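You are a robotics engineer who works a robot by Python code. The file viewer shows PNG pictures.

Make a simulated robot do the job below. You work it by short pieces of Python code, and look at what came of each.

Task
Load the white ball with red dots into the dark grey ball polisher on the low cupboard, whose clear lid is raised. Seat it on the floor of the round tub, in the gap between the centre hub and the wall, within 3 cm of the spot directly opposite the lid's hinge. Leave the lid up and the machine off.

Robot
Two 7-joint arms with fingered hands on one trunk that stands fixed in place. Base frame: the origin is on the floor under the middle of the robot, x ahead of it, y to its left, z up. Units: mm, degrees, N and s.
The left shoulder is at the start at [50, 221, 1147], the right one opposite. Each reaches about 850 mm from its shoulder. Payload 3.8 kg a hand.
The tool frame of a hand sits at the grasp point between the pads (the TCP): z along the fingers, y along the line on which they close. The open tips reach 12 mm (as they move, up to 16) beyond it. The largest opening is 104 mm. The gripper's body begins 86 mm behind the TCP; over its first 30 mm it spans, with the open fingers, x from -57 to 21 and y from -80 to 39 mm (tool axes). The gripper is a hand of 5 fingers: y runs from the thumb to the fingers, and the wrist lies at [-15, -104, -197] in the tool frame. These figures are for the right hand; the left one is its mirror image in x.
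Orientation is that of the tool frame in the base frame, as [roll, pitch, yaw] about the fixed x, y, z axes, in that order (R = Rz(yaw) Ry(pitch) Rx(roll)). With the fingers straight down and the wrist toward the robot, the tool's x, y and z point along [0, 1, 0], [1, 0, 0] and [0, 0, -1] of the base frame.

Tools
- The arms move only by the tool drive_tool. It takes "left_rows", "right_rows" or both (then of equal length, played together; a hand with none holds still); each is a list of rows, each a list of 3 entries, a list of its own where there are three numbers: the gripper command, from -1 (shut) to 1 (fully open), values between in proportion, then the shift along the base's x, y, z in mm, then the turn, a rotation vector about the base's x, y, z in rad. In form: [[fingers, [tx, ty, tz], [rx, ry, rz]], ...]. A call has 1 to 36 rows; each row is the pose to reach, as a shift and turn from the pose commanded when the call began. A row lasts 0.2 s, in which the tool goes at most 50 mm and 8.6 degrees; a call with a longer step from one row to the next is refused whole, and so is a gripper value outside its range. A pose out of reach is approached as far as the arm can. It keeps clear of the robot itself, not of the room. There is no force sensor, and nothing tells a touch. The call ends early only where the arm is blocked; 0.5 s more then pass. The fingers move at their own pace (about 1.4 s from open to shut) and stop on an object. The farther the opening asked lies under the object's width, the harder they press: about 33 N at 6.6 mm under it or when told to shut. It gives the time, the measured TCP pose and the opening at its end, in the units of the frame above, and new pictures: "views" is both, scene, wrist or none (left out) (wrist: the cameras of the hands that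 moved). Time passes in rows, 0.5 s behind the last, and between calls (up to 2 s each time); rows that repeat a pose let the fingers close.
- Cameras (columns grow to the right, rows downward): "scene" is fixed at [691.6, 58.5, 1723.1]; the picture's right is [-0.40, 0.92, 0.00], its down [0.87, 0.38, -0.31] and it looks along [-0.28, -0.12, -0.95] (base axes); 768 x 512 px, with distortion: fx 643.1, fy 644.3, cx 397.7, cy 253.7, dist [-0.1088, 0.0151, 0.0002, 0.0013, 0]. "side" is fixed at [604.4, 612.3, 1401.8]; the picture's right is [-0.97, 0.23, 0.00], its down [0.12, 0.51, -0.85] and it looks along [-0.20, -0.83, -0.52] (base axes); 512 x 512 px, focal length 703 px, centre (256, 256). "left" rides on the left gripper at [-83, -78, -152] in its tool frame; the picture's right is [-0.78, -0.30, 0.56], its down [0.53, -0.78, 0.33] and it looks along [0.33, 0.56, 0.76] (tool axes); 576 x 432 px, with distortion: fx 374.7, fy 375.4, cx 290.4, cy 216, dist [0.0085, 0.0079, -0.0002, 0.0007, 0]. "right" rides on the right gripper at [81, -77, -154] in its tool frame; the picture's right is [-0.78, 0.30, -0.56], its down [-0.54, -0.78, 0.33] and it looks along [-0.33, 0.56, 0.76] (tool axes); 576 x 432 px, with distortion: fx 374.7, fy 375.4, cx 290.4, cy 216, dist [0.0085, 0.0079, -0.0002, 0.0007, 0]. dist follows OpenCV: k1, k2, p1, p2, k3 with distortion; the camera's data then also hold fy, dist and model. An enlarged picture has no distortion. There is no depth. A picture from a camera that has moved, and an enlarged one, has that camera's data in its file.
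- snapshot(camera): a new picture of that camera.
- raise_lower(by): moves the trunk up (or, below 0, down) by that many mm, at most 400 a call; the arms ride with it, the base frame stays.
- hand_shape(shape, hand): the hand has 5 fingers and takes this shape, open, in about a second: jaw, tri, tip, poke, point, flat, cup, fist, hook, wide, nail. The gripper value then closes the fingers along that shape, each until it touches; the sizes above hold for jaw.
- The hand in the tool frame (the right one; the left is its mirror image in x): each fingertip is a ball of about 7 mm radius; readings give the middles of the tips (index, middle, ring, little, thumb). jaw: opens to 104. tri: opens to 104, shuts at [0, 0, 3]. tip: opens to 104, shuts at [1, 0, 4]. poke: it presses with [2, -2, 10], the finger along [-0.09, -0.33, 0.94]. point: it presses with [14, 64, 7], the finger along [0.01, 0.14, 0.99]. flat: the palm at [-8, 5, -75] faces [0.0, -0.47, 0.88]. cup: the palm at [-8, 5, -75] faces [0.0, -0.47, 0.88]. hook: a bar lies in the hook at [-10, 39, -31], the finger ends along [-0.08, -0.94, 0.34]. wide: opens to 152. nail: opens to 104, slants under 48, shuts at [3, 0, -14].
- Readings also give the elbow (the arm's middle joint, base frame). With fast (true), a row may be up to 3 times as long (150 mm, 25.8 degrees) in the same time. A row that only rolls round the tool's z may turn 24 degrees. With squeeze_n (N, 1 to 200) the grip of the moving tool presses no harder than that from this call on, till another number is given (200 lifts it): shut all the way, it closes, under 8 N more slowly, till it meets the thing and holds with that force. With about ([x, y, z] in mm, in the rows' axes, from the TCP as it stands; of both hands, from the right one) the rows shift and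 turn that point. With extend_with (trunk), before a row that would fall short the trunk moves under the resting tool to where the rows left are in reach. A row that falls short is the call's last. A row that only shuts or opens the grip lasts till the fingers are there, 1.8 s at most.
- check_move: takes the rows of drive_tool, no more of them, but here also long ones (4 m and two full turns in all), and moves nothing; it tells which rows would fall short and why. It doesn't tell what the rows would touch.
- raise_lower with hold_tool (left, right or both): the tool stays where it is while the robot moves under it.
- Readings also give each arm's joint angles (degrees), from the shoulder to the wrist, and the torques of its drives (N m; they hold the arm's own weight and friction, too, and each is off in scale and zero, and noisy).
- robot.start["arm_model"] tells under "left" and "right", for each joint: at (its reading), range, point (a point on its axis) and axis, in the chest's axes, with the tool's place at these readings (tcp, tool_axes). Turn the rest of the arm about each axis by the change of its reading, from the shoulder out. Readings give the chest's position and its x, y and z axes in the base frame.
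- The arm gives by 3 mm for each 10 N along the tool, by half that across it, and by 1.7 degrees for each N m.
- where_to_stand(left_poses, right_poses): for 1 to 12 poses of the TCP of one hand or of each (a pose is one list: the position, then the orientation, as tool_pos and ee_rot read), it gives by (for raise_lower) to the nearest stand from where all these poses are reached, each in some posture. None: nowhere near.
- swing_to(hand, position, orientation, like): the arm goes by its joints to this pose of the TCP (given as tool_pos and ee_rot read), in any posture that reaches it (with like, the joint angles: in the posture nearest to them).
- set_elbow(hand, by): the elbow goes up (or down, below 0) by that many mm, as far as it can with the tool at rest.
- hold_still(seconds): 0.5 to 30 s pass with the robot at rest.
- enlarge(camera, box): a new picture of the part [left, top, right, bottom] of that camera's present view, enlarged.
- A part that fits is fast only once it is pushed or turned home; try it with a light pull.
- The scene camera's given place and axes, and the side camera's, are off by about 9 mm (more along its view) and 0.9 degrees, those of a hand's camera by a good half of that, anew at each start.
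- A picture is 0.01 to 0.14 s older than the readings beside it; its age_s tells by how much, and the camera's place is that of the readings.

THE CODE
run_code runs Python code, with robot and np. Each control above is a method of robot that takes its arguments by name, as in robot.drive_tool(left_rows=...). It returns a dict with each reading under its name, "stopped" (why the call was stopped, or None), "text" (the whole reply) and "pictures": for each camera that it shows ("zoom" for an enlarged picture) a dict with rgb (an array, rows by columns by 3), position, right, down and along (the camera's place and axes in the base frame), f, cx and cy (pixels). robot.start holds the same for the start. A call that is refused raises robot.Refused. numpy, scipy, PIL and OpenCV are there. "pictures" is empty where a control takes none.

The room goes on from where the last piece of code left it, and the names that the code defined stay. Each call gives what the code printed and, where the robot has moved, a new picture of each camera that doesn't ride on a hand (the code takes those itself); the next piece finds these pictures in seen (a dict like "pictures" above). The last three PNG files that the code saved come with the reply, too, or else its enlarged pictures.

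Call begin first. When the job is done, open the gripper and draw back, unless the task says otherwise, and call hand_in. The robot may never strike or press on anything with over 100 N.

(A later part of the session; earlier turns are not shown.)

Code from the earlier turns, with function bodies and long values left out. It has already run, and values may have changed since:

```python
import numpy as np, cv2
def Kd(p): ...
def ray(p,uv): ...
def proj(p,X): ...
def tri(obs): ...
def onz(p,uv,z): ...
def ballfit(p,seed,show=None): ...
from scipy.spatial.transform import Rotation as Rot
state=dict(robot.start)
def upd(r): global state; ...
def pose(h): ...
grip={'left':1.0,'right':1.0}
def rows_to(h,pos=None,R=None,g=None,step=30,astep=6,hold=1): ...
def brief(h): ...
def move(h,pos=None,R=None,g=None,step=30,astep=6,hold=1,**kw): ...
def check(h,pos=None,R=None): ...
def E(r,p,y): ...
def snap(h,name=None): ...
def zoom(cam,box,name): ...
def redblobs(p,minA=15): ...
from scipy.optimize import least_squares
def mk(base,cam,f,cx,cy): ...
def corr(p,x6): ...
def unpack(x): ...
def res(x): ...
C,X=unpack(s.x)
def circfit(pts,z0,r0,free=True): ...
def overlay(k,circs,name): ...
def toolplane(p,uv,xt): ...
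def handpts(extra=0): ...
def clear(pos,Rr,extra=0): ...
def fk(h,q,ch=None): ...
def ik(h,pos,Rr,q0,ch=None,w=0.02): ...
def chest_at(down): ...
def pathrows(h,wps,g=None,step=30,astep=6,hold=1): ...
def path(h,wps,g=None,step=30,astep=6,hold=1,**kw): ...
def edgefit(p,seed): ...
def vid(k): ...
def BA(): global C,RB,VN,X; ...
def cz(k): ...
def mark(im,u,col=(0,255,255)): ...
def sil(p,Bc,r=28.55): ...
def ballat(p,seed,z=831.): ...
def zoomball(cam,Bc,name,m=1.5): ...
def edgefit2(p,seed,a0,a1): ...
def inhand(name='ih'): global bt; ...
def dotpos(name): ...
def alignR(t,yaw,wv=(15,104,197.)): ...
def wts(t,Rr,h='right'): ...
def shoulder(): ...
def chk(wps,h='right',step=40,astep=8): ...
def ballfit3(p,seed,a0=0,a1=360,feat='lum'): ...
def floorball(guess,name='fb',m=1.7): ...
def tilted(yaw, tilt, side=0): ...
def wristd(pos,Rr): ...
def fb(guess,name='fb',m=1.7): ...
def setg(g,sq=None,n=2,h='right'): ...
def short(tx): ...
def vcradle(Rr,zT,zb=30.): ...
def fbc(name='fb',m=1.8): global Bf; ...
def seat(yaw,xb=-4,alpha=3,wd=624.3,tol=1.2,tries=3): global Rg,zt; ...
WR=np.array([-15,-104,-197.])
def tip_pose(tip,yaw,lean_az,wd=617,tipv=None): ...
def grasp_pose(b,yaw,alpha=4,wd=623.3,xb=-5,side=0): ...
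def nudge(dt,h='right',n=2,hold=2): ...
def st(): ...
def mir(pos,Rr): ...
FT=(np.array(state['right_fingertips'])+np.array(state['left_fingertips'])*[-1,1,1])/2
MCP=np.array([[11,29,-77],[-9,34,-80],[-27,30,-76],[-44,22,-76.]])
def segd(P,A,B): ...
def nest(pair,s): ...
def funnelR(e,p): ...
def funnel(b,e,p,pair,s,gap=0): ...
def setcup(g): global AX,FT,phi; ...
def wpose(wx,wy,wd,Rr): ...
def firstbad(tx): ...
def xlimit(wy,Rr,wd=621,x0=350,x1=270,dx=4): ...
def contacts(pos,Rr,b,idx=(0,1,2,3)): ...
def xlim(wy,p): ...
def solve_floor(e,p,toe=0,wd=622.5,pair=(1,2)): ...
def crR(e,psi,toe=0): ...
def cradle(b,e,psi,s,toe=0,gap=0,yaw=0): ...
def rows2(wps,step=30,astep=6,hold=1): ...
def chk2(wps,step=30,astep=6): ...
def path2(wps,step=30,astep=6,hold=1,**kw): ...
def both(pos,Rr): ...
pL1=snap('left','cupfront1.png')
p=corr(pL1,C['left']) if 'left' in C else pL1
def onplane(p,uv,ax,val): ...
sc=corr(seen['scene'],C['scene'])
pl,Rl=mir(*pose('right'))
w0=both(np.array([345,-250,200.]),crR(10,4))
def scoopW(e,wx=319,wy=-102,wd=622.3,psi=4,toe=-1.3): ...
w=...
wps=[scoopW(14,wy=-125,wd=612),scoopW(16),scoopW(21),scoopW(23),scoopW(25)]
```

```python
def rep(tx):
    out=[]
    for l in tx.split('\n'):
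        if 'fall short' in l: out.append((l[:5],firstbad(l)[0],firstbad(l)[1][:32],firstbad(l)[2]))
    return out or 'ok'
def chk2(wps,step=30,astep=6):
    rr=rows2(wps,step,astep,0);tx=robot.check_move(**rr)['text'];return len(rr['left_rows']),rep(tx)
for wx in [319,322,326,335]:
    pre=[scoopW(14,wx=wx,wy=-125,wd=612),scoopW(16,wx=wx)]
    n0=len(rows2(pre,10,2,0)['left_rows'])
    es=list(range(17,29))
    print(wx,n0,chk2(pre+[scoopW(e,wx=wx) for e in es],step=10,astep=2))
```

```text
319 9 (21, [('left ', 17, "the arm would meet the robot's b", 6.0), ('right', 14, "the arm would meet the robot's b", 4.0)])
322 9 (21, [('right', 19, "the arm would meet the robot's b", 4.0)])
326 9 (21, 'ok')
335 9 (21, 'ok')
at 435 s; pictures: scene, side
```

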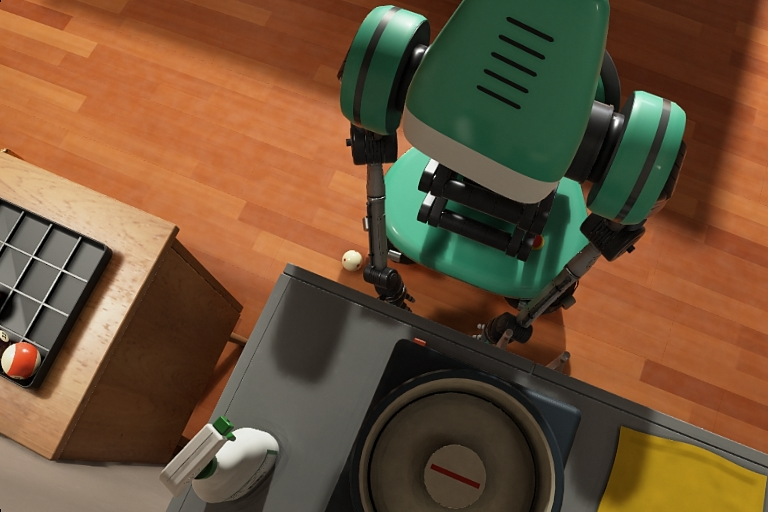

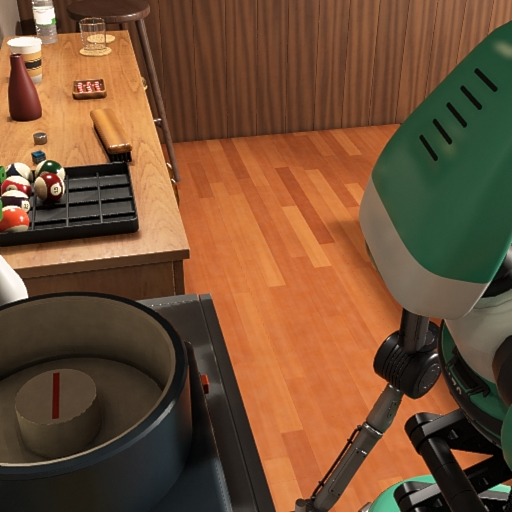

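```python
def seat(xb,e,psi,toe,wd=622.4,pair=(1,2)):
    Rr=crR(e,psi,toe);b=np.array([xb,0,28.6])
    def f(x):
        pos,_=wpose(x[0],x[1],wd,Rr);c=contacts(pos,Rr,b,pair);return [c[0][0]-35.6,c[1][0]-35.6]
    w0=b-Rr.apply(nest(pair,0)-WR);s=least_squares(f,w0[:2])
    pos,_=wpose(*s.x,wd,Rr);c=contacts(pos,Rr,b,pair)
    n1,n2=c[0][1],c[1][1];lam=np.array([-n2[0],n1[0]])/(n1[0]-n2[0]);nn=lam[0]*n1+lam[1]*n2
    return pos,Rr,s.x,lam,np.degrees(np.arctan2(nn[2],nn[1]))
def minxb(e,psi,toe):
    Rr=crR(e,psi,toe);off=(Rr.apply(nest((1,2),0)-WR))
    xs=np.arange(334,295,-2.)+off[0]
    P=[seat(x,e,psi,toe) for x in xs]
    pre=[(P[0][0]+[10,-10,20],Rr),(P[0][0],Rr)]
    n0=len(pathrows('right',pre,step=45,astep=8,hold=0))
    rows=pathrows('right',pre+[(p_[0],Rr) for p_ in P[1:]],step=45,astep=8,hold=0)
    f=firstbad(robot.check_move(right_rows=rows)['text'])
    i=len(P)-1 if f is None else f[0]-n0-1
    if i<0: return 'early',f
    return 'xb %.0f wrist %s lam %s alpha %.1f'%(xs[i],P[i][2].round(0),P[i][3].round(2),P[i][4])
for toe in [-12,0,12]:
    for psi in [3,6,9,12]:
        for e in [21]:
            print(toe,psi,e,minxb(e,psi,toe))
```

```text
-12 3 21 xb 345 wrist [314. -98.] lam [0.85 0.15] alpha 17.2
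-12 6 21 xb 358 wrist [314. -95.] lam [0.85 0.15] alpha 14.0
-12 9 21 xb 370 wrist [313. -92.] lam [0.85 0.15] alpha 10.5
-12 12 21 xb 384 wrist [313. -88.] lam [0.84 0.16] alpha 4.9
0 3 21 xb 332 wrist [ 323. -102.] lam [0.59 0.41] alpha 11.3
0 6 21 xb 338 wrist [ 314. -101.] lam [0.61 0.39] alpha 14.3
0 9 21 xb 350 wrist [ 312. -101.] lam [0.61 0.39] alpha 12.3
0 12 21 xb 364 wrist [ 313. -101.] lam [0.61 0.39] alpha 8.1
12 3 21 xb 316 wrist [ 329. -102.] lam [0.31 0.69] alpha 3.7
12 6 21 xb 322 wrist [ 320. -104.] lam [0.36 0.64] alpha 8.9
12 9 21 xb 330 wrist [ 314. -107.] lam [0.37 0.63] alpha 10.9
12 12 21 xb 342 wrist [ 312. -109.] lam [0.38 0.62] alpha 9.3
at 435 s; pictures: scene, side
```

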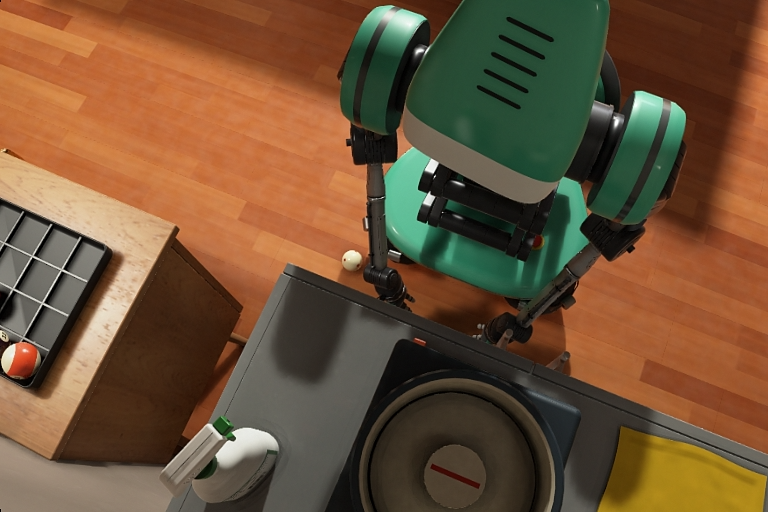

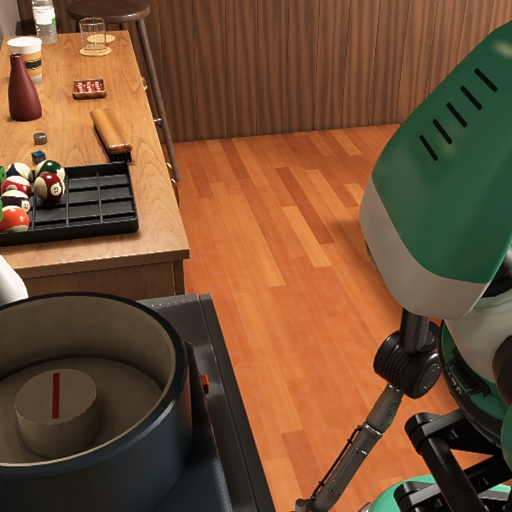

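```python
def scoopW(e,wx=316.5,wy=-101,wd=622.4,psi=6.5,toe=0):
    return both(*wpose(wx,wy,wd,crR(e,psi,toe)))
def tips():
    out={}
    for h in('right','left'):
        p,R_=pose(h);ft=np.array(state[h+'_fingertips']);out[h]=p+R_.apply(ft)
        w=p+R_.apply(np.array(WR)*([1,1,1] if h=='right' else [-1,1,1]))
        print(h,'wrist',w.round(1),'wd %.1f'%np.linalg.norm(w-shoulder()*[1,1 if h=='right' else -1,1]),'tips',out[h].round(1).tolist(),'tq',state[h+'_joint torques'][:4])
    return out
wps=[scoopW(14,wy=-125,wd=612),scoopW(16)]
print(chk2(wps,10,2))
path2(wps,10,2);tips()
print(chk2([scoopW(21),scoopW(25)],3,1))
path2([scoopW(21)],3,1);tips()
snap('right','r.png');snap('left','l.png')
```

```text
(9, 'ok')
right pos [355.0, 2.7, 90.0] rot [-123.9, -6.5, -1.9] gap 31.5 elbow [211.4, -192.5, 583.3] q [39.7, -1.1, -57.2, 22.5, 53.7, -13.6, 97.9] stopped None
left pos [355.9, -1.2, 89.7] rot [-123.5, 6.7, -178.4] gap 31.3 elbow [204.8, 183.2, 583.4] q [36.7, -3.7, -37.7, 22.7, 44.6, -16.5, 86.7] stopped None
right wrist [ 314.4 -101.5  283.2] wd 620.1 tips [[378.1, -56.7, 29.5], [352.9, -56.7, 15.2], [324.3, -55.3, 21.5], [296.9, -53.6, 44.3], [408.7, -50.0, 82.6]] tq [4.12, -2.9, -0.65, 4.26]
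left wrist [315.2 104.6 282.1] wd 620.8 tips [[378.5, 58.0, 29.3], [353.5, 58.1, 14.5], [326.8, 56.1, 21.5], [297.1, 55.7, 43.1], [409.7, 52.9, 80.8]] tq [5.43, -4.79, 0.53, 3.02]
(14, 'ok')
right pos [355.5, 22.0, 97.0] rot [-118.6, -5.7, -2.1] gap 31.5 elbow [223.5, -174.0, 591.4] q [41.7, -4.7, -54.4, 15.0, 85.9, -14.5, 63.9] stopped None
left pos [355.8, -22.5, 97.9] rot [-118.6, 6.0, -177.3] gap 31.3 elbow [217.7, 178.5, 587.0] q [39.5, -4.2, -46.9, 18.6, 72.4, -15.3, 70.1] stopped None
right wrist [317.6 -99.9 280.2] wd 624.2 tips [[378.2, -31.4, 31.0], [352.9, -30.3, 17.1], [324.4, -29.6, 23.7], [297.2, -30.2, 46.9], [409.4, -29.4, 84.2]] tq [4.45, -3.77, -0.64, 3.88]
left wrist [315.7  98.9 280.9] wd 623.2 tips [[377.3, 31.5, 32.4], [352.2, 30.2, 17.9], [325.5, 28.5, 25.3], [296.1, 29.6, 47.2], [409.0, 31.2, 83.9]] tq [4.93, -4.03, 0.79, 3.01]
view right 26
view left 13
at 441 s; pictures: scene, side, r.png, l.png
```

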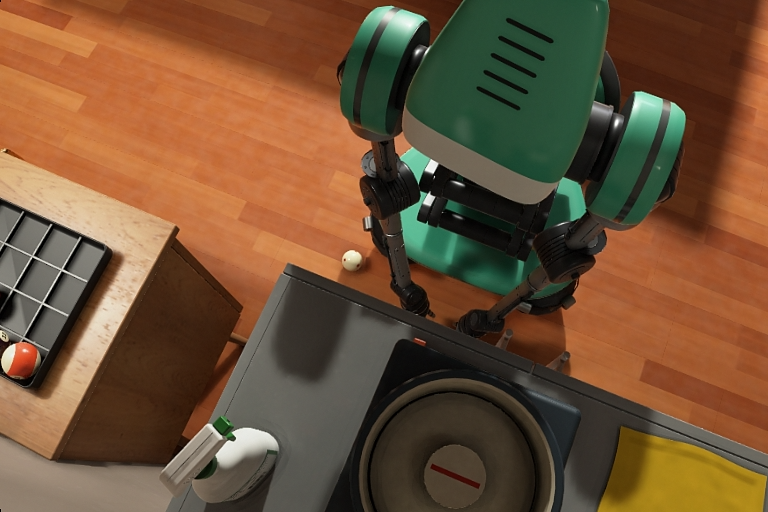

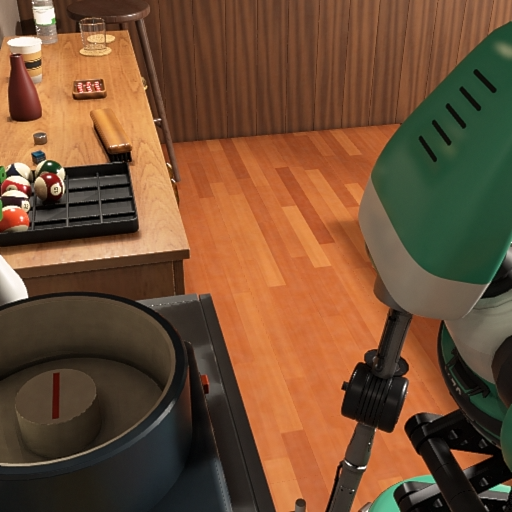

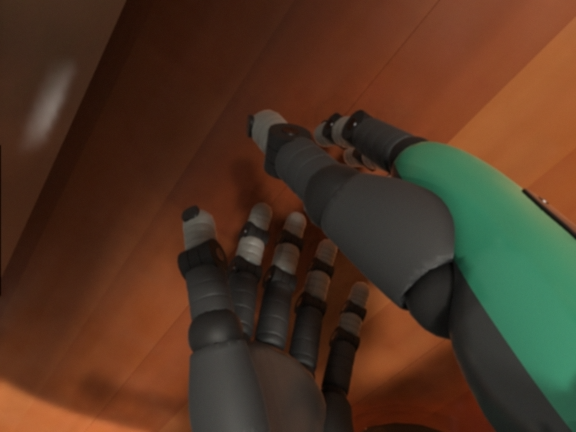

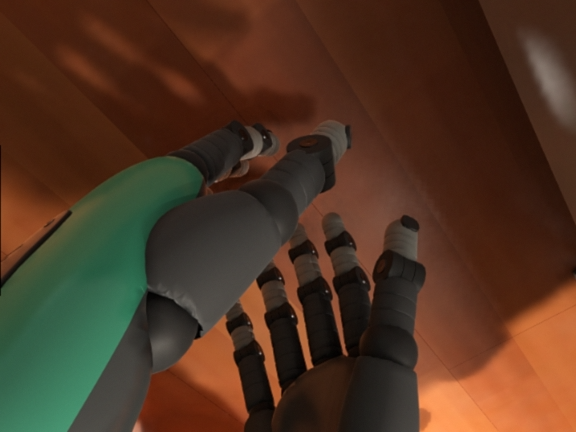

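```python
CMD={h:pose(h) for h in('right','left')}
def filt(k=0.3,hs=('right','left')):
    for h in hs:
        p,R_=pose(h);cp,cR=CMD[h];dv=(R_*cR.inv()).as_rotvec();d=p-cp
        print('  ',h,'meas-cmd',d.round(1),np.degrees(dv).round(1),end='')
        kk=1 if (np.linalg.norm(d)>6 and k>0) else k
        CMD[h]=(cp+kk*d,Rot.from_rotvec(kk*dv)*cR)
    print()
def rows2(wps,step=30,astep=6,hold=1):
    cur=dict(CMD);p0=dict(cur);rows={'right':[],'left':[]}
    for w in wps:
        tg={'right':(np.array(w[0],float),w[1]),'left':(np.array(w[2],float),w[3])}
        rv={h:(tg[h][1]*cur[h][1].inv()).as_rotvec() for h in tg}
        n=max([1]+[int(np.ceil(np.linalg.norm(tg[h][0]-cur[h][0])/step)) for h in tg]+[int(np.ceil(np.degrees(np.linalg.norm(rv[h]))/astep)) for h in tg])
        for h in tg:
            for i in range(1,n+1):
                rows[h].append([float(grip[h]),(cur[h][0]+(tg[h][0]-cur[h][0])*i/n-p0[h][0]).tolist(),(Rot.from_rotvec(rv[h]*i/n)*cur[h][1]*p0[h][1].inv()).as_rotvec().tolist()])
        cur=tg
    return dict(right_rows=rows['right']+[rows['right'][-1]]*hold,left_rows=rows['left']+[rows['left'][-1]]*hold)
def path2(wps,step=30,astep=6,hold=1,k=0.3,**kw):
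    r=upd(robot.drive_tool(**rows2(wps,step,astep,hold),**kw));w=wps[-1]
    CMD['right']=(np.array(w[0],float),w[1]);CMD['left']=(np.array(w[2],float),w[3])
    print('stopped',r['stopped'],'qR',np.round(state['right_joint angles']).astype(int).tolist(),'qL',np.round(state['left_joint angles']).astype(int).tolist())
    filt(1 if r['stopped'] else k);return r
def nestball(w):
    # where the ball would rest in the cradle w
    def f(b):
        c=contacts(w[0],w[1],[b[0],0,b[1]],(1,2));return [c[0][0]-35.6,c[1][0]-35.6]
    t=w[0]+w[1].apply((FT[1]+FT[2])/2)
    s=least_squares(f,[t[0],t[2]+45]);b=np.array([s.x[0],0,s.x[1]]);c=contacts(w[0],w[1],b)
    return b,[round(x[0],1) for x in c],[round(x[2],1) for x in c]
for e in [21,22,23,24,25]: print(e,nestball(scoopW(e)))
for e,s in [(25,25),(30,22),(35,18),(40,15),(40,20)]:
    w=cradle([335,0,100],e,6.5,s);print(e,s,'wrist',(w[0]+w[1].apply(WR)).round(),'tips y',[round((w[0]+w[1].apply(t))[1],1) for t in FT])
path2([scoopW(24)],3,1);tips()
snap('right','r.png')
```

```text
21 (array([342.88,   0.  ,  30.85]), [np.float64(48.6), np.float64(35.6), np.float64(35.6), np.float64(58.1)], [np.float64(0.0), np.float64(1.0), np.float64(0.0), np.float64(0.0)])
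22 (array([343.31,   0.  ,  44.83]), [np.float64(46.1), np.float64(35.6), np.float64(35.6), np.float64(53.8)], [np.float64(6.2), np.float64(13.8), np.float64(7.3), np.float64(0.0)])
23 (array([343.22,   0.  ,  57.01]), [np.float64(44.7), np.float64(35.6), np.float64(35.6), np.float64(51.9)], [np.float64(17.2), np.float64(24.9), np.float64(18.5), np.float64(3.9)])
24 (array([343.19,   0.  ,  68.11]), [np.float64(43.3), np.float64(35.6), np.float64(35.6), np.float64(50.5)], [np.float64(27.1), np.float64(34.9), np.float64(28.6), np.float64(13.8)])
25 (array([343.2 ,   0.  ,  78.26]), [np.float64(42.1), np.float64(35.6), np.float64(35.6), np.float64(49.4)], [np.float64(36.1), np.float64(44.0), np.float64(37.7), np.float64(22.9)])
25 25 wrist [ 308. -109.  321.] tips y [np.float64(-24.0), np.float64(-21.8), np.float64(-21.2), np.float64(-23.6), np.float64(-26.5)]
30 22 wrist [ 308. -129.  313.] tips y [np.float64(-23.4), np.float64(-20.0), np.float64(-20.0), np.float64(-24.3), np.float64(-30.4)]
35 18 wrist [ 308. -150.  304.] tips y [np.float64(-23.6), np.float64(-19.0), np.float64(-19.6), np.float64(-25.9), np.float64(-35.1)]
40 15 wrist [ 308. -169.  293.] tips y [np.float64(-23.7), np.float64(-17.9), np.float64(-19.1), np.float64(-27.2), np.float64(-39.6)]
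40 20 wrist [ 308. -166.  289.] tips y [np.float64(-20.5), np.float64(-14.7), np.float64(-15.9), np.float64(-24.0), np.float64(-36.4)]
stopped None qR [40, -3, -53, 20, 88, -16, 61] qL [40, -2, -52, 21, 83, -16, 65]
   right meas-cmd [ 0.3 -0.9  0.4] [ 0.3 -0.1  0.2]   left meas-cmd [1.5 0.4 1. ] [-0.1  0.3 -0.2]
right wrist [ 317.  -103.   281.4] wd 622.3 tips [[379.5, -20.4, 37.0], [354.3, -18.5, 22.9], [325.7, -18.2, 29.4], [298.4, -20.1, 52.2], [410.3, -21.5, 90.4]] tq [4.98, -3.68, -0.5, 3.94]
left wrist [319.4 101.9 282.7] wd 622.0 tips [[379.1, 20.6, 37.9], [354.0, 18.7, 23.6], [327.3, 17.7, 31.2], [298.0, 20.2, 53.1], [411.1, 22.7, 89.2]] tq [4.92, -3.45, 1.18, 3.16]
view right 27
at 442 s; pictures: scene, side, r.png
```

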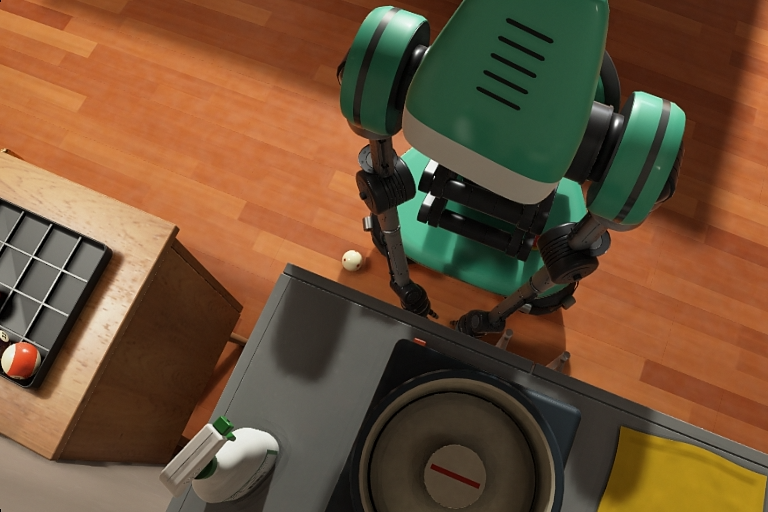

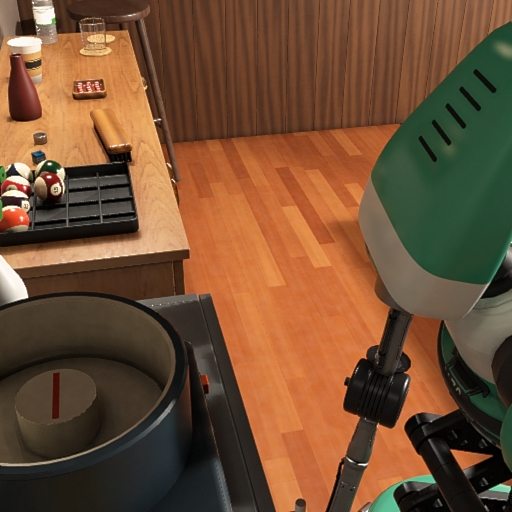

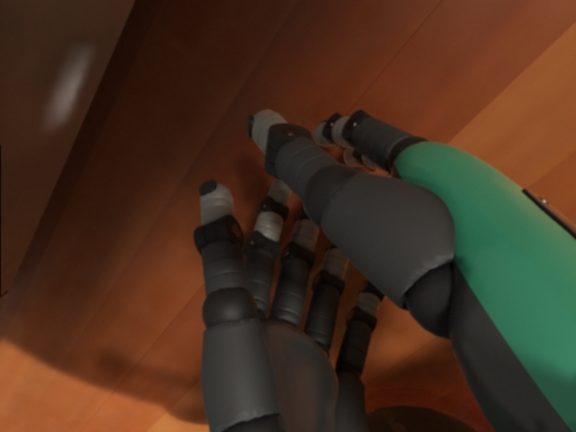

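```python
CAMR=np.array([81,-77,-154.])
def camx(w): return (w[0]+w[1].apply(CAMR)).round()
wps=[cradle([342,0,80],28,6.5,28),cradle([340,0,110],36,6.5,22),cradle([335,0,200],38,6.5,20),cradle([325,0,300],38,6.5,20)]
print([camx(w) for w in wps],[(w[0]+w[1].apply(WR)).round() for w in wps])
c=chk2(wps,15,2);print(c)
if c[1]=='ok':
    path2(wps,15,2);tips()
```

```text
[array([416., -94., 261.]), array([ 414., -122.,  281.]), array([ 409., -129.,  368.]), array([ 399., -129.,  468.])] [array([ 315., -119.,  292.]), array([ 313., -151.,  308.]), array([ 308., -159.,  395.]), array([ 298., -159.,  495.])]
(21, [('left ', 4, "the arm would meet the robot's b", 5.0), ('right', 4, "the arm would meet the robot's b", 7.0)])
at 442 s; pictures: scene, side
```

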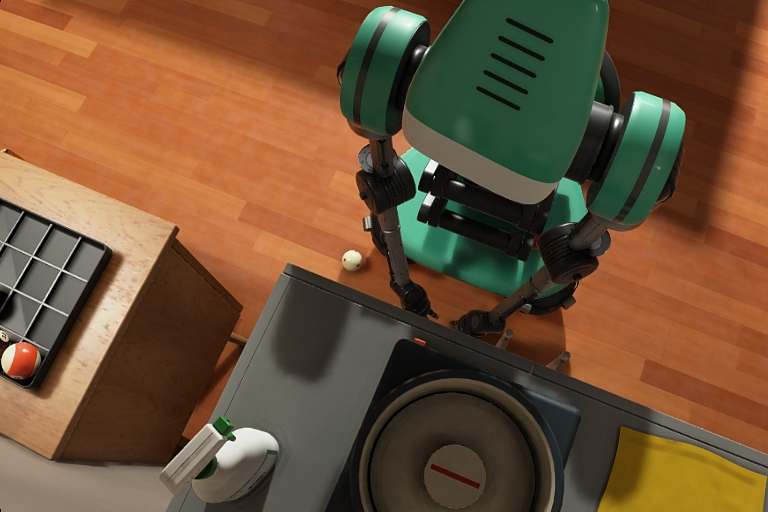

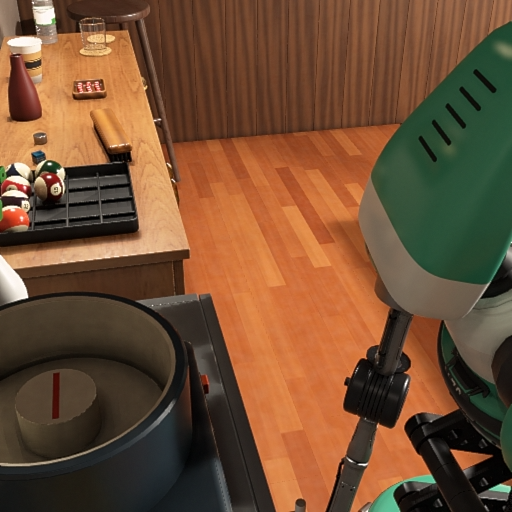

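```python
def margin(e,psi,toe,s=20):
    w=cradle([0,0,0],e,psi,s,toe);c=contacts(w[0],w[1],[0,0,0],(1,2))
    return [round(float(np.degrees(np.arctan2(x[1][0],x[1][2]))),0) for x in c],round(float(np.degrees(np.arctan2(c[0][1][1]+c[1][1][1],c[0][1][2]+c[1][1][2])))),(w[0]+w[1].apply(WR)).round(),camx(w),[round((w[0]+w[1].apply(t))[1]) for t in FT]
for e,psi,toe in [(38,6.5,0),(38,15,0),(38,25,0),(38,40,0),(30,15,0),(30,25,0),(30,40,0),(38,25,8),(38,25,-8)]:
    print(e,psi,toe,margin(e,psi,toe))
for x in [348,354,360]:
    wps=[cradle([x,0,85],28,8,28),cradle([x+3,0,115],36,10,22),cradle([x+3,0,200],38,12,20),cradle([x+3,0,300],38,12,20),cradle([335,0,370],38,12,20)]
    print(x,chk2(wps,20,3),[camx(w) for w in wps])
```

```text
38 6.5 0 ([-20.0, 43.0], 53, array([ -27., -159.,  195.]), array([  74., -129.,  168.]), [-21, -16, -17, -24, -36])
38 15 0 ([-20.0, 40.0], 52, array([ -64., -155.,  189.]), array([  42., -135.,  175.]), [-25, -17, -15, -20, -41])
38 25 0 ([-20.0, 36.0], 50, array([-105., -146.,  178.]), array([   3., -137.,  178.]), [-28, -19, -14, -15, -47])
38 40 0 ([-19.0, 30.0], 48, array([-161., -124.,  150.]), array([ -55., -133.,  173.]), [-34, -21, -12, -8, -54])
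30 15 0 ([-25.0, 45.0], 60, array([ -64., -127.,  209.]), array([  42., -109.,  192.]), [-27, -22, -20, -22, -36])
30 25 0 ([-25.0, 40.0], 58, array([-105., -120.,  196.]), array([   3., -111.,  196.]), [-30, -23, -18, -18, -41])
30 40 0 ([-24.0, 33.0], 56, array([-161., -102.,  166.]), array([ -55., -107.,  190.]), [-34, -25, -17, -12, -46])
38 25 8 ([-30.0, 31.0], 51, array([ -84., -159.,  178.]), array([  22., -135.,  178.]), [-23, -16, -16, -21, -40])
38 25 -8 ([-8.0, 41.0], 49, array([-124., -130.,  178.]), array([ -16., -136.,  178.]), [-33, -21, -12, -9, -53])
348 (19, 'ok') [array([417., -95., 268.]), array([ 412., -125.,  289.]), array([ 405., -133.,  373.]), array([ 405., -133.,  473.]), array([ 389., -133.,  543.])]
354 (19, 'ok') [array([423., -95., 268.]), array([ 418., -125.,  289.]), array([ 411., -133.,  373.]), array([ 411., -133.,  473.]), array([ 389., -133.,  543.])]
360 (19, 'ok') [array([429., -95., 268.]), array([ 424., -125.,  289.]), array([ 417., -133.,  373.]), array([ 417., -133.,  473.]), array([ 389., -133.,  543.])]
at 442 s; pictures: scene, side
```

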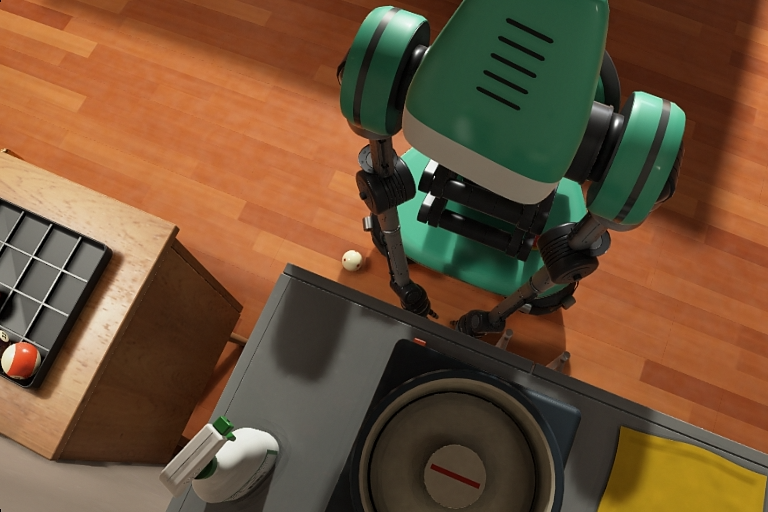

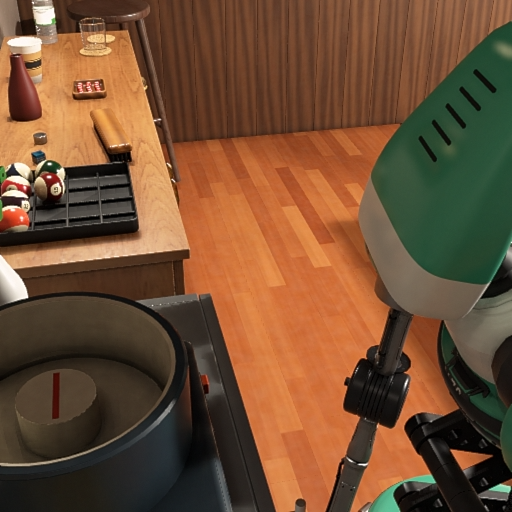

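```python
LIFT=[cradle([351,0,85],28,8,28,2),cradle([358,0,115],36,12,22,4),cradle([362,0,200],38,17,20,7),cradle([360,0,300],38,18,20,7),cradle([352,0,370],38,20,20,7)]
c=chk2(LIFT,15,2);print(c,[camx(w) for w in LIFT])
if c[1]=='ok':
    path2(LIFT,15,2);T=tips()
    r=upd(robot.raise_lower(by=100));print(r['text']);T=tips()
```

```text
(26, 'ok') [array([423., -93., 268.]), array([ 420., -122.,  291.]), array([ 413., -130.,  376.]), array([ 407., -131.,  477.]), array([ 391., -133.,  547.])]
stopped None qR [5, 40, -36, 124, 35, -38, 125] qL [4, 38, -36, 123, 36, -38, 123]
   right meas-cmd [-0.8 -0.9  0.4] [ 0.   0.1 -0.2]   left meas-cmd [0.5 0.6 0.3] [ 0.   0.  -0.1]
right wrist [ 285.3 -160.8  554.8] wd 347.9 tips [[389.8, -22.7, 353.6], [367.6, -16.7, 336.2], [338.3, -17.1, 337.3], [307.3, -23.7, 353.6], [410.4, -37.8, 409.7]] tq [0.97, 2.28, 0.32, 8.0]
left wrist [287.3 160.8 554.6] wd 348.8 tips [[390.3, 22.7, 353.6], [368.3, 16.7, 335.7], [340.7, 16.9, 338.2], [307.8, 24.1, 352.8], [412.1, 38.4, 407.8]] tq [1.88, 1.9, 1.47, 7.08]
t: 449.6
left_tool_pos: [353.8, -8.6, 525.0]
left_ee_rot: [-100.0, 15.3, -174.8]
left_finger_gap: 31.3
left_shape: cup
left_fingertips: [[-17.0, 84.7, -14.1], [9.5, 95.0, -8.3], [35.3, 85.9, -12.8], [62.2, 65.3, -26.9], [-53.9, 41.8, -35.4]]
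left_joint angles: [-5.8, 21.9, -24.7, 111.7, 44.0, -48.0, 102.7]
left_joint torques: [1.44, 0.74, 1.25, 7.11, 0.26, 0.57, -0.14]
left_elbow: [10.6, 318.5, 741.3]
right_tool_pos: [353.6, 9.5, 525.3]
right_ee_rot: [-99.5, -15.6, -6.0]
right_finger_gap: 31.5
right_shape: cup
right_fingertips: [[18.0, 84.9, -13.5], [-8.6, 94.8, -7.9], [-36.3, 86.7, -12.8], [-61.0, 64.9, -26.5], [54.2, 39.7, -34.6]]
right_joint angles: [-5.7, 22.9, -25.4, 111.6, 44.5, -46.3, 103.2]
right_joint torques: [0.75, 0.87, 0.18, 8.49, 0.56, 0.34, -0.09]
right_elbow: [14.4, -321.9, 739.2]
trunk travel left (down, up): [-100.0, 356.0]
chest position: [64.3, -0.6, 1014.5]
chest axes: [[0.9458, 0.0, -0.3247], [0.0, 1.0, 0.0], [0.3247, 0.0, 0.9458]]
right wrist [ 284.6 -161.4  651.4] wd 399.8 tips [[389.8, -21.8, 451.6], [367.6, -15.5, 434.2], [338.3, -16.0, 435.2], [307.3, -22.7, 451.5], [410.2, -37.4, 507.7]] tq [0.75, 0.87, 0.18, 8.49]
left wrist [287.5 162.  652.8] wd 399.7 tips [[388.8, 23.3, 451.4], [366.6, 17.3, 433.6], [339.0, 17.7, 436.2], [306.3, 25.1, 451.1], [411.0, 38.9, 505.4]] tq [1.44, 0.74, 1.25, 7.11]
at 450 s; pictures: scene, side
```

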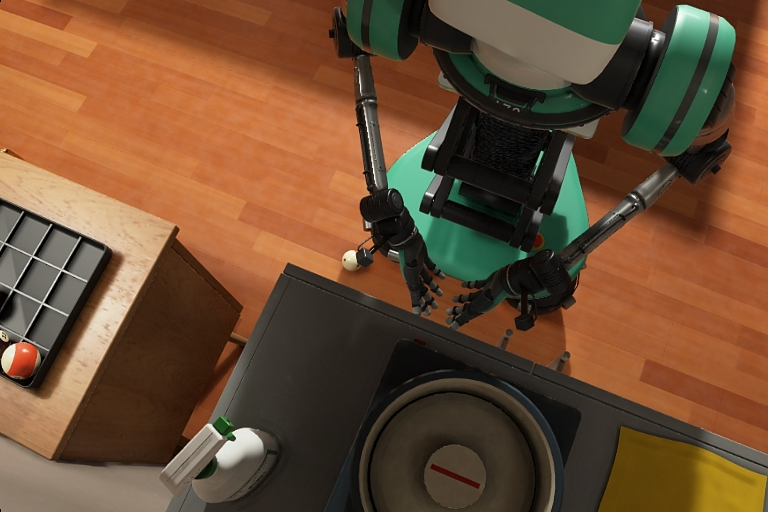

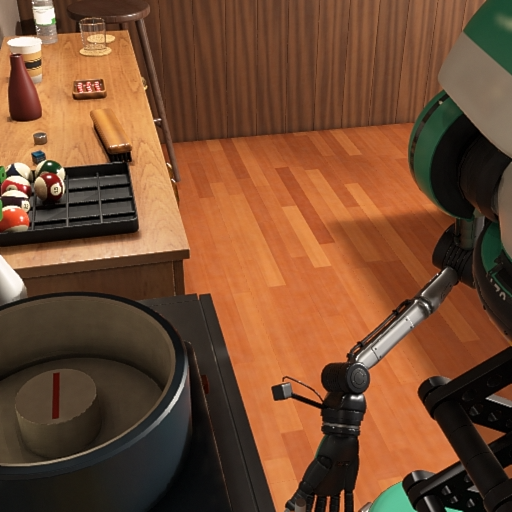

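```python
def trunk(by):
    t0=state['t'];r=upd(robot.raise_lower(by=by))
    for h in CMD: CMD[h]=(CMD[h][0]+[0,0,by],CMD[h][1])
    print('stopped',r['stopped'],'dt',round(state['t']-t0,1),'chest',state['chest position'],np.round(state['chest axes'][0],3),state['trunk travel left (down, up)'],'shoulder',shoulder().round())
    print('qR',np.round(state['right_joint angles']).astype(int).tolist(),'qL',np.round(state['left_joint angles']).astype(int).tolist());filt(0.7)
for h in CMD: CMD[h]=(CMD[h][0]+[0,0,100],CMD[h][1])
filt(0.7)
trunk(125);trunk(115);trunk(115)
CH_TOP=(state['chest position'],state['chest axes'])
tips();print(state['right_elbow'],state['left_elbow'])
```

```text
right meas-cmd [-0.7 -0.2 -1.5] [ 0.5 -0.1 -0.2]   left meas-cmd [-0.9  1.2 -1.8] [-0.   0.3 -0.4]
stopped None dt 2.1 chest [11.4, -0.3, 1150.9] [ 0.99  0.   -0.14] [-225.0, 231.0] shoulder [  51. -221. 1145.]
qR [-10, 13, -20, 101, 46, -52, 94] qL [-10, 12, -20, 101, 46, -54, 94]
   right meas-cmd [ 0.4 -0.1 -0.7] [-0.5 -0.2  0.2]   left meas-cmd [ 0.3 -0.   0.3] [-0.   0.2 -0. ]
stopped None dt 1.9 chest [-19.5, -0.5, 1269.2] [ 1.    0.   -0.04] [-340.0, 116.0] shoulder [  20. -222. 1268.]
qR [-12, 7, -15, 95, 45, -57, 89] qL [-12, 6, -15, 95, 44, -58, 89]
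   right meas-cmd [ 0.9 -1.2 -0.8] [-0.  -0.1 -0. ]   left meas-cmd [-0.6 -1.8 -0.4] [ 0.1 -0.   0.4]
stopped None dt 2.0 chest [-30.2, -0.1, 1385.0] [ 1.  0. -0.] [-455.0, 1.0] shoulder [  10. -221. 1385.]
qR [-13, 2, -12, 93, 43, -59, 85] qL [-12, 2, -11, 93, 43, -60, 86]
   right meas-cmd [-0.4  0.  -0.5] [-0.  -0.  -0.1]   left meas-cmd [1.7 1.5 1.5] [-0.1 -0.1  0.1]
right wrist [ 285.1 -161.1 1006.6] wd 472.2 tips [[390.7, -23.2, 805.9], [368.5, -17.1, 788.3], [339.3, -17.6, 789.3], [308.2, -24.2, 805.5], [411.0, -38.2, 862.1]] tq [4.22, -1.29, -1.25, 8.38]
left wrist [ 287.6  161.2 1009.6] wd 471.2 tips [[390.5, 23.4, 808.4], [368.4, 17.3, 790.6], [340.8, 17.4, 793.1], [307.9, 24.5, 807.9], [412.4, 39.2, 862.5]] tq [5.15, -1.85, 0.24, 7.21]
[-27.1, -228.0, 1093.4] [-24.6, 226.8, 1093.0]
at 456 s; pictures: scene, side
```

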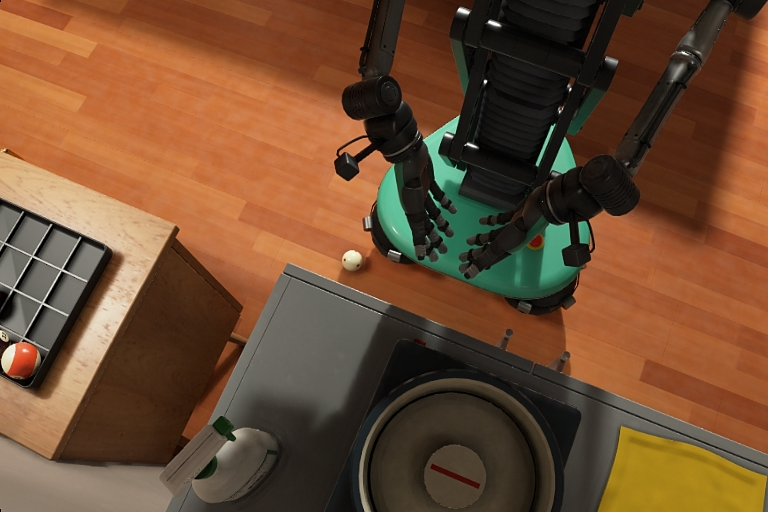

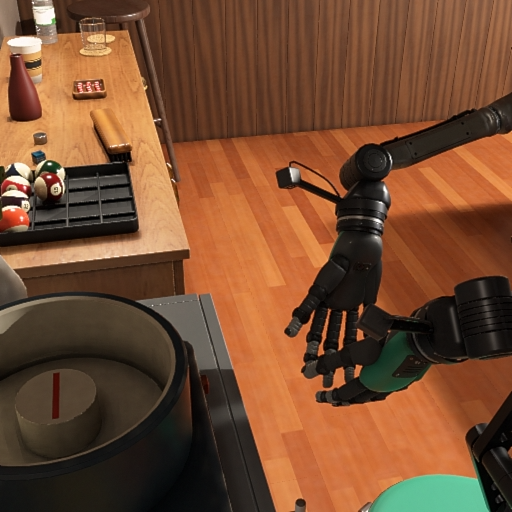

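```python
TC=np.array([674.5,110.6])
def handmodel():
    P=[];Rd=[]
    for i in range(4):
        for t in np.linspace(0,1,12): P.append(MCP[i]+(FT[i]-MCP[i])*t);Rd.append(7.2 if t>0.85 else 9 if t>0.1 else 12)
    a=np.array([20,-15,-115.])
    for t in np.linspace(0,1,12): P.append(a+(FT[4]-a)*t);Rd.append(9 if t>0.8 else 13 if t>0.4 else 18)
    for t in np.linspace(0,1,6): P.append(MCP[3]+(np.array([-35,-35,-130.])-MCP[3])*t);Rd.append(18)
    P.append(CAMR);Rd.append(30)
    return np.array(P),np.array(Rd)
HP,HR=handmodel()
def tubdist(P):
    r=np.linalg.norm(P[:,:2]-TC,axis=1);z=P[:,2]
    def box(r0,r1,zt):
        dr=np.maximum(r0-r,r-r1);dz=z-zt
        return np.where((dr>0)&(dz>0),np.hypot(dr,dz),np.maximum(dr,dz))
    return np.minimum.reduce([box(104,121,983),box(-50,35.6,952),z-910,np.where(z>983,805-P[:,0],1e3)])
def tubclear(w):
    a=tubdist(w[0]+w[1].apply(HP))-HR;b=tubdist(w[2]+w[3].apply(HP*[-1,1,1]))-HR
    m=np.minimum(a,b);return m.min(),int(m.argmin())
ST=np.array([10,-221,1385.])
def lowest(x,e,psi,toe,cl=6):
    for z in np.arange(938,1050,2.):
        ws=[cradle([x,110.6,z+5],e,psi,8,toe),cradle([x,110.6,z],e,psi,0,toe),cradle([x,110.6,z],e,psi,0,toe,gap=8)]
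        c=[tubclear(w) for w in ws]
        if min(k[0] for k in c)>=cl: return z,round(np.linalg.norm(ws[0][0]+ws[0][1].apply(WR)-ST))
res=[]
for x in [606,612,618]:
  for e in [20,28,36]:
    for psi in [-10,0,10,20,30]:
      for toe in [-10,0,10,20]:
        res.append((lowest(x,e,psi,toe),x,e,psi,toe))
res.sort()
for x in [606,612,618]:
    print([r_ for r_ in res if r_[1]==x][:4]);print([r_ for r_ in res if r_[1]==x and r_[0][1]<612][:6])
```

```text
Traceback (most recent call last):
  File "code125", line 33, in <module>
    res.sort()
    ~~~~~~~~^^
TypeError: '<' not supported between instances of 'NoneType' and 'tuple'
at 456 s; pictures: none, as the robot has not moved
```

```python
res=[r_ for r_ in res if r_[0] is not None];res.sort()
for x in [606,612,618]:
    print([(float(r_[0][0]),r_[0][1])+r_[1:] for r_ in res if r_[1]==x][:4]);print([(float(r_[0][0]),r_[0][1])+r_[1:] for r_ in res if r_[1]==x and r_[0][1]<612][:6])
```

```text
[(974.0, 724, 606, 20, -10, 10), (974.0, 741, 606, 20, -10, 20), (976.0, 678, 606, 20, 0, 10), (976.0, 695, 606, 20, 0, 20)]
[(992.0, 606, 606, 20, 20, 20), (994.0, 593, 606, 20, 20, 10), (996.0, 590, 606, 28, 20, 10), (996.0, 609, 606, 28, 20, 20), (1000.0, 558, 606, 20, 30, 10), (1000.0, 569, 606, 20, 30, 20)]
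[(974.0, 712, 612, 20, -10, 0), (974.0, 730, 612, 20, -10, 10), (974.0, 746, 612, 20, -10, 20), (976.0, 668, 612, 20, 0, 0)]
[(992.0, 589, 612, 20, 20, 0), (992.0, 598, 612, 20, 20, 10), (996.0, 580, 612, 28, 20, 0), (996.0, 595, 612, 28, 20, 10), (998.0, 582, 612, 20, 20, -10), (998.0, 599, 612, 28, 10, -10)]
[(972.0, 700, 618, 20, -10, -10), (974.0, 717, 618, 20, -10, 0), (974.0, 735, 618, 20, -10, 10), (976.0, 659, 618, 20, 0, -10)]
[(988.0, 607, 618, 28, 10, -10), (992.0, 589, 618, 20, 20, -10), (992.0, 594, 618, 20, 20, 0), (992.0, 597, 618, 36, 10, -10), (992.0, 604, 618, 20, 20, 10), (996.0, 574, 618, 28, 20, -10)]
at 456 s; pictures: none, as the robot has not moved
```

```python
CARRY=[cradle([385,0,930],38,20,20,7),cradle([460,55,1050],36,20,20,7),cradle([560,110,1070],32,20,20,7)]
print([tubclear(w) for w in CARRY])
c=chk2(CARRY,20,2);print(c)
if c[1]=='ok':
    path2(CARRY,20,2);tips()
    print(state['right_elbow'],state['left_elbow'])
    for psi in [20,15,10]:
        w=[cradle([608,110.6,1050],26,psi,20,7),cradle([608,110.6,995],24,psi,10,7)]
        print(psi,chk2(w,15,2),tubclear(w[1]))
```

```text
[(np.float64(-21.568669368233895), 23), (np.float64(70.34837123917126), 11), (np.float64(47.628635112767206), 23)]
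(20, 'ok')
stopped None qR [48, 7, -45, 75, 53, -68, 130] qL [32, 16, -11, 86, 53, -89, 105]
   right meas-cmd [-1.7 -1.4  2.2] [0.5 0.  0.2]   left meas-cmd [-1.3 -3.  -0.3] [ 0.1  0.1 -0.5]
right wrist [ 490.6  -33.  1269.9] wd 530.0 tips [[597.4, 85.9, 1058.0], [575.4, 90.2, 1039.7], [546.1, 89.6, 1040.5], [514.9, 84.4, 1056.9], [617.2, 76.4, 1115.6]] tq [15.3, -2.24, 3.8, 7.33]
left wrist [ 492.   247.6 1269. ] wd 497.3 tips [[596.9, 130.6, 1055.9], [575.0, 126.6, 1037.2], [547.4, 126.7, 1039.3], [514.4, 132.6, 1054.3], [618.0, 140.4, 1111.7]] tq [14.7, 1.28, 3.37, 6.9]
[238.9, -237.4, 1203.2] [182.1, 296.7, 1161.9]
20 (8, 'ok') (np.float64(1.4180075648244381), 47)
15 (8, 'ok') (np.float64(5.305933921521887), 47)
10 (10, [('right', 9, 'the arm is stretched', 9.0)]) (np.float64(9.115126616442854), 47)
at 460 s; pictures: scene, side
```

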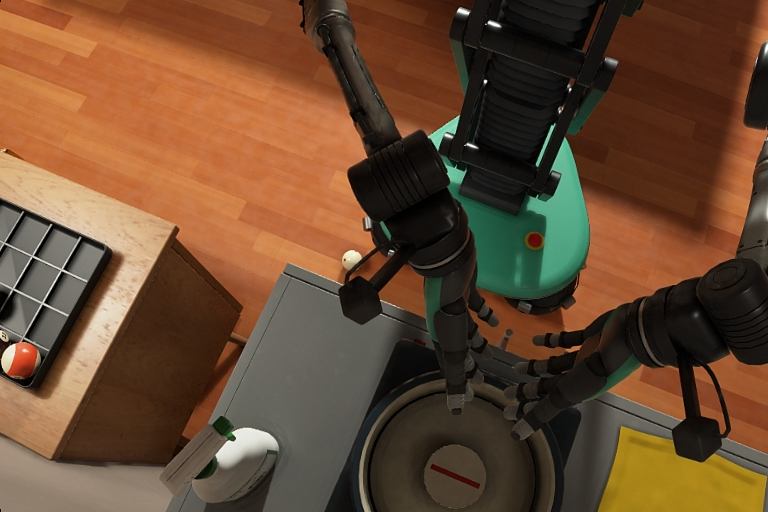

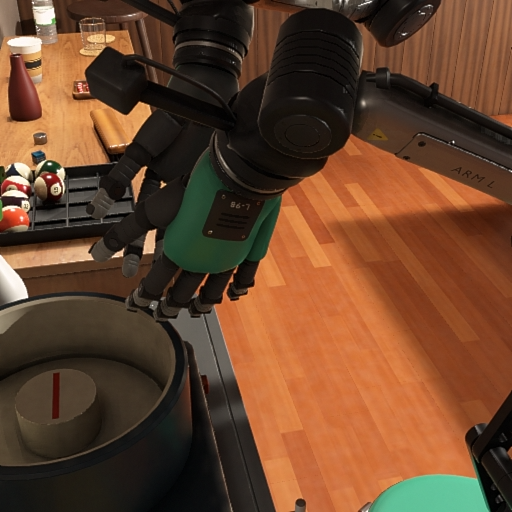

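```python
r=upd(robot.raise_lower(by=-130,hold_tool='both'));print(r['stopped'],state['t'],state['right_joint angles'],state['left_joint angles'],shoulder());filt(0.3);tips()
for psi,toe,e in [(12,5,24),(10,5,24),(8,5,24),(5,5,24),(5,0,26)]:
    lo=lowest(609,e,psi,toe)
    w=[cradle([609,110.6,1050],e+2,psi,20,toe),cradle([609,110.6,lo[0]+5],e,psi,8,toe),cradle([609,110.6,lo[0]],e,psi,0,toe,gap=8)]
    print(psi,toe,e,lo[0],chk2(w,15,2))
```

```text
None 463.0 [60.0, 6.1, -40.7, 82.8, 55.4, -83.1, 138.7] [45.3, 16.2, -9.4, 93.4, 56.2, -103.0, 116.8] [  23.97 -220.5  1255.9 ]
   right meas-cmd [0.4 0.5 1.9] [ 0.1 -0.1 -0.1]   left meas-cmd [-0.8 -1.7  0.2] [ 0.2 -0.  -0.2]
right wrist [ 491.5  -30.6 1271. ] wd 504.9 tips [[599.0, 87.0, 1058.6], [577.0, 91.2, 1040.3], [547.7, 90.7, 1041.0], [516.5, 85.7, 1057.5], [618.7, 77.7, 1116.3]] tq [15.93, -2.49, 4.11, 6.0]
left wrist [ 491.5  247.6 1269.6] wd 468.5 tips [[597.0, 131.2, 1056.4], [575.2, 127.2, 1037.7], [547.5, 127.3, 1039.8], [514.5, 133.0, 1054.7], [618.0, 140.9, 1112.3]] tq [15.17, 0.83, 3.41, 5.35]
12 5 24 990.0 (9, 'ok')
10 5 24 988.0 (11, 'ok')
8 5 24 986.0 (12, 'ok')
5 5 24 984.0 (13, 'ok')
5 0 26 994.0 (11, 'ok')
at 463 s; pictures: scene, side
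```

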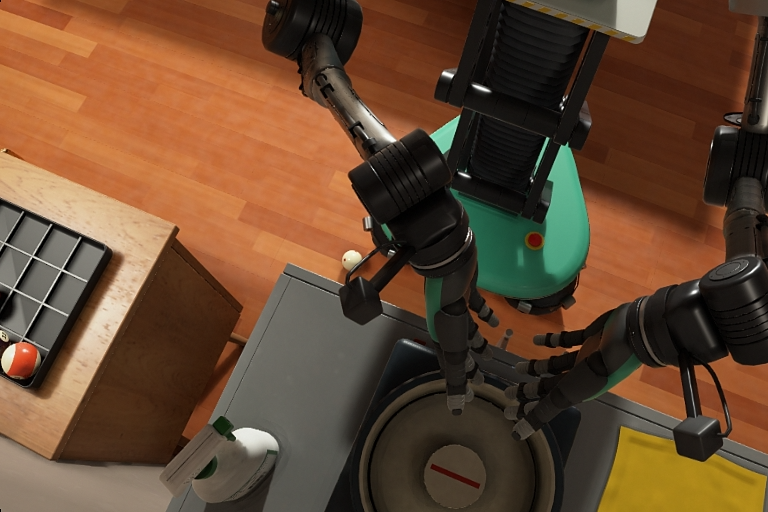

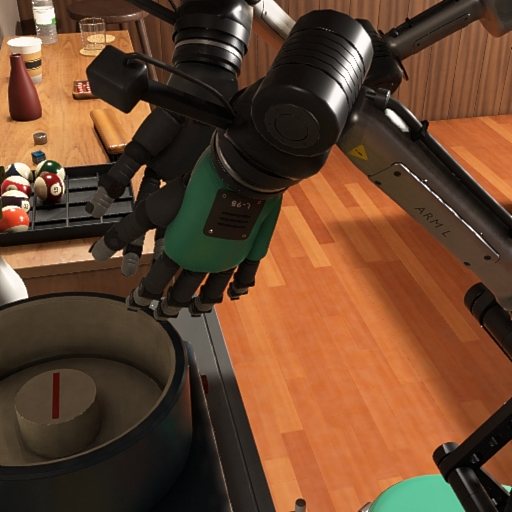

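```python
path2([cradle([500,80,1070],32,20,20,7,gap=70)],20,2)
for g in [-0.3,-0.6,-1,0.05]:
    rows=[[g,[0,0,0],[0,0,0]]]*3
    upd(robot.drive_tool(left_rows=rows,right_rows=rows));print(g,state['right_fingertips'],state['right_finger_gap'])
print(state['left_fingertips'])
```

```text
stopped None qR [48, 22, -32, 107, 62, -90, 141] qL [37, 32, -9, 108, 70, -100, 123]
   right meas-cmd [-0.5  0.3  1.1] [ 0.3  0.  -0.1]   left meas-cmd [-1.5 -0.1  0.3] [ 0.1 -0.  -0.1]
-0.3 [[16.0, 78.3, -8.6], [-9.4, 86.9, -3.1], [-34.4, 79.7, -7.6], [-58.8, 58.8, -23.4], [54.2, 39.7, -34.6]] 20.8
-0.6 [[15.0, 68.4, -4.2], [-9.5, 77.2, 1.9], [-34.4, 68.8, -2.5], [-58.2, 51.9, -19.6], [54.2, 39.7, -34.6]] 12.7
-1 [[8.6, 23.2, -0.9], [-10.9, 24.5, 6.3], [-27.5, 20.5, 0.3], [-47.2, 13.6, -16.6], [54.1, 40.9, -34.6]] 0.1
0.05 [[16.3, 84.9, -13.8], [-9.5, 94.9, -8.4], [-36.1, 86.3, -13.5], [-62.0, 65.4, -27.3], [54.1, 40.9, -34.6]] 31.8
[[-16.9, 86.3, -13.6], [9.8, 95.5, -8.2], [36.6, 85.9, -13.8], [61.6, 66.1, -27.4], [-53.9, 39.6, -35.0]]
at 470 s; pictures: scene, side
```

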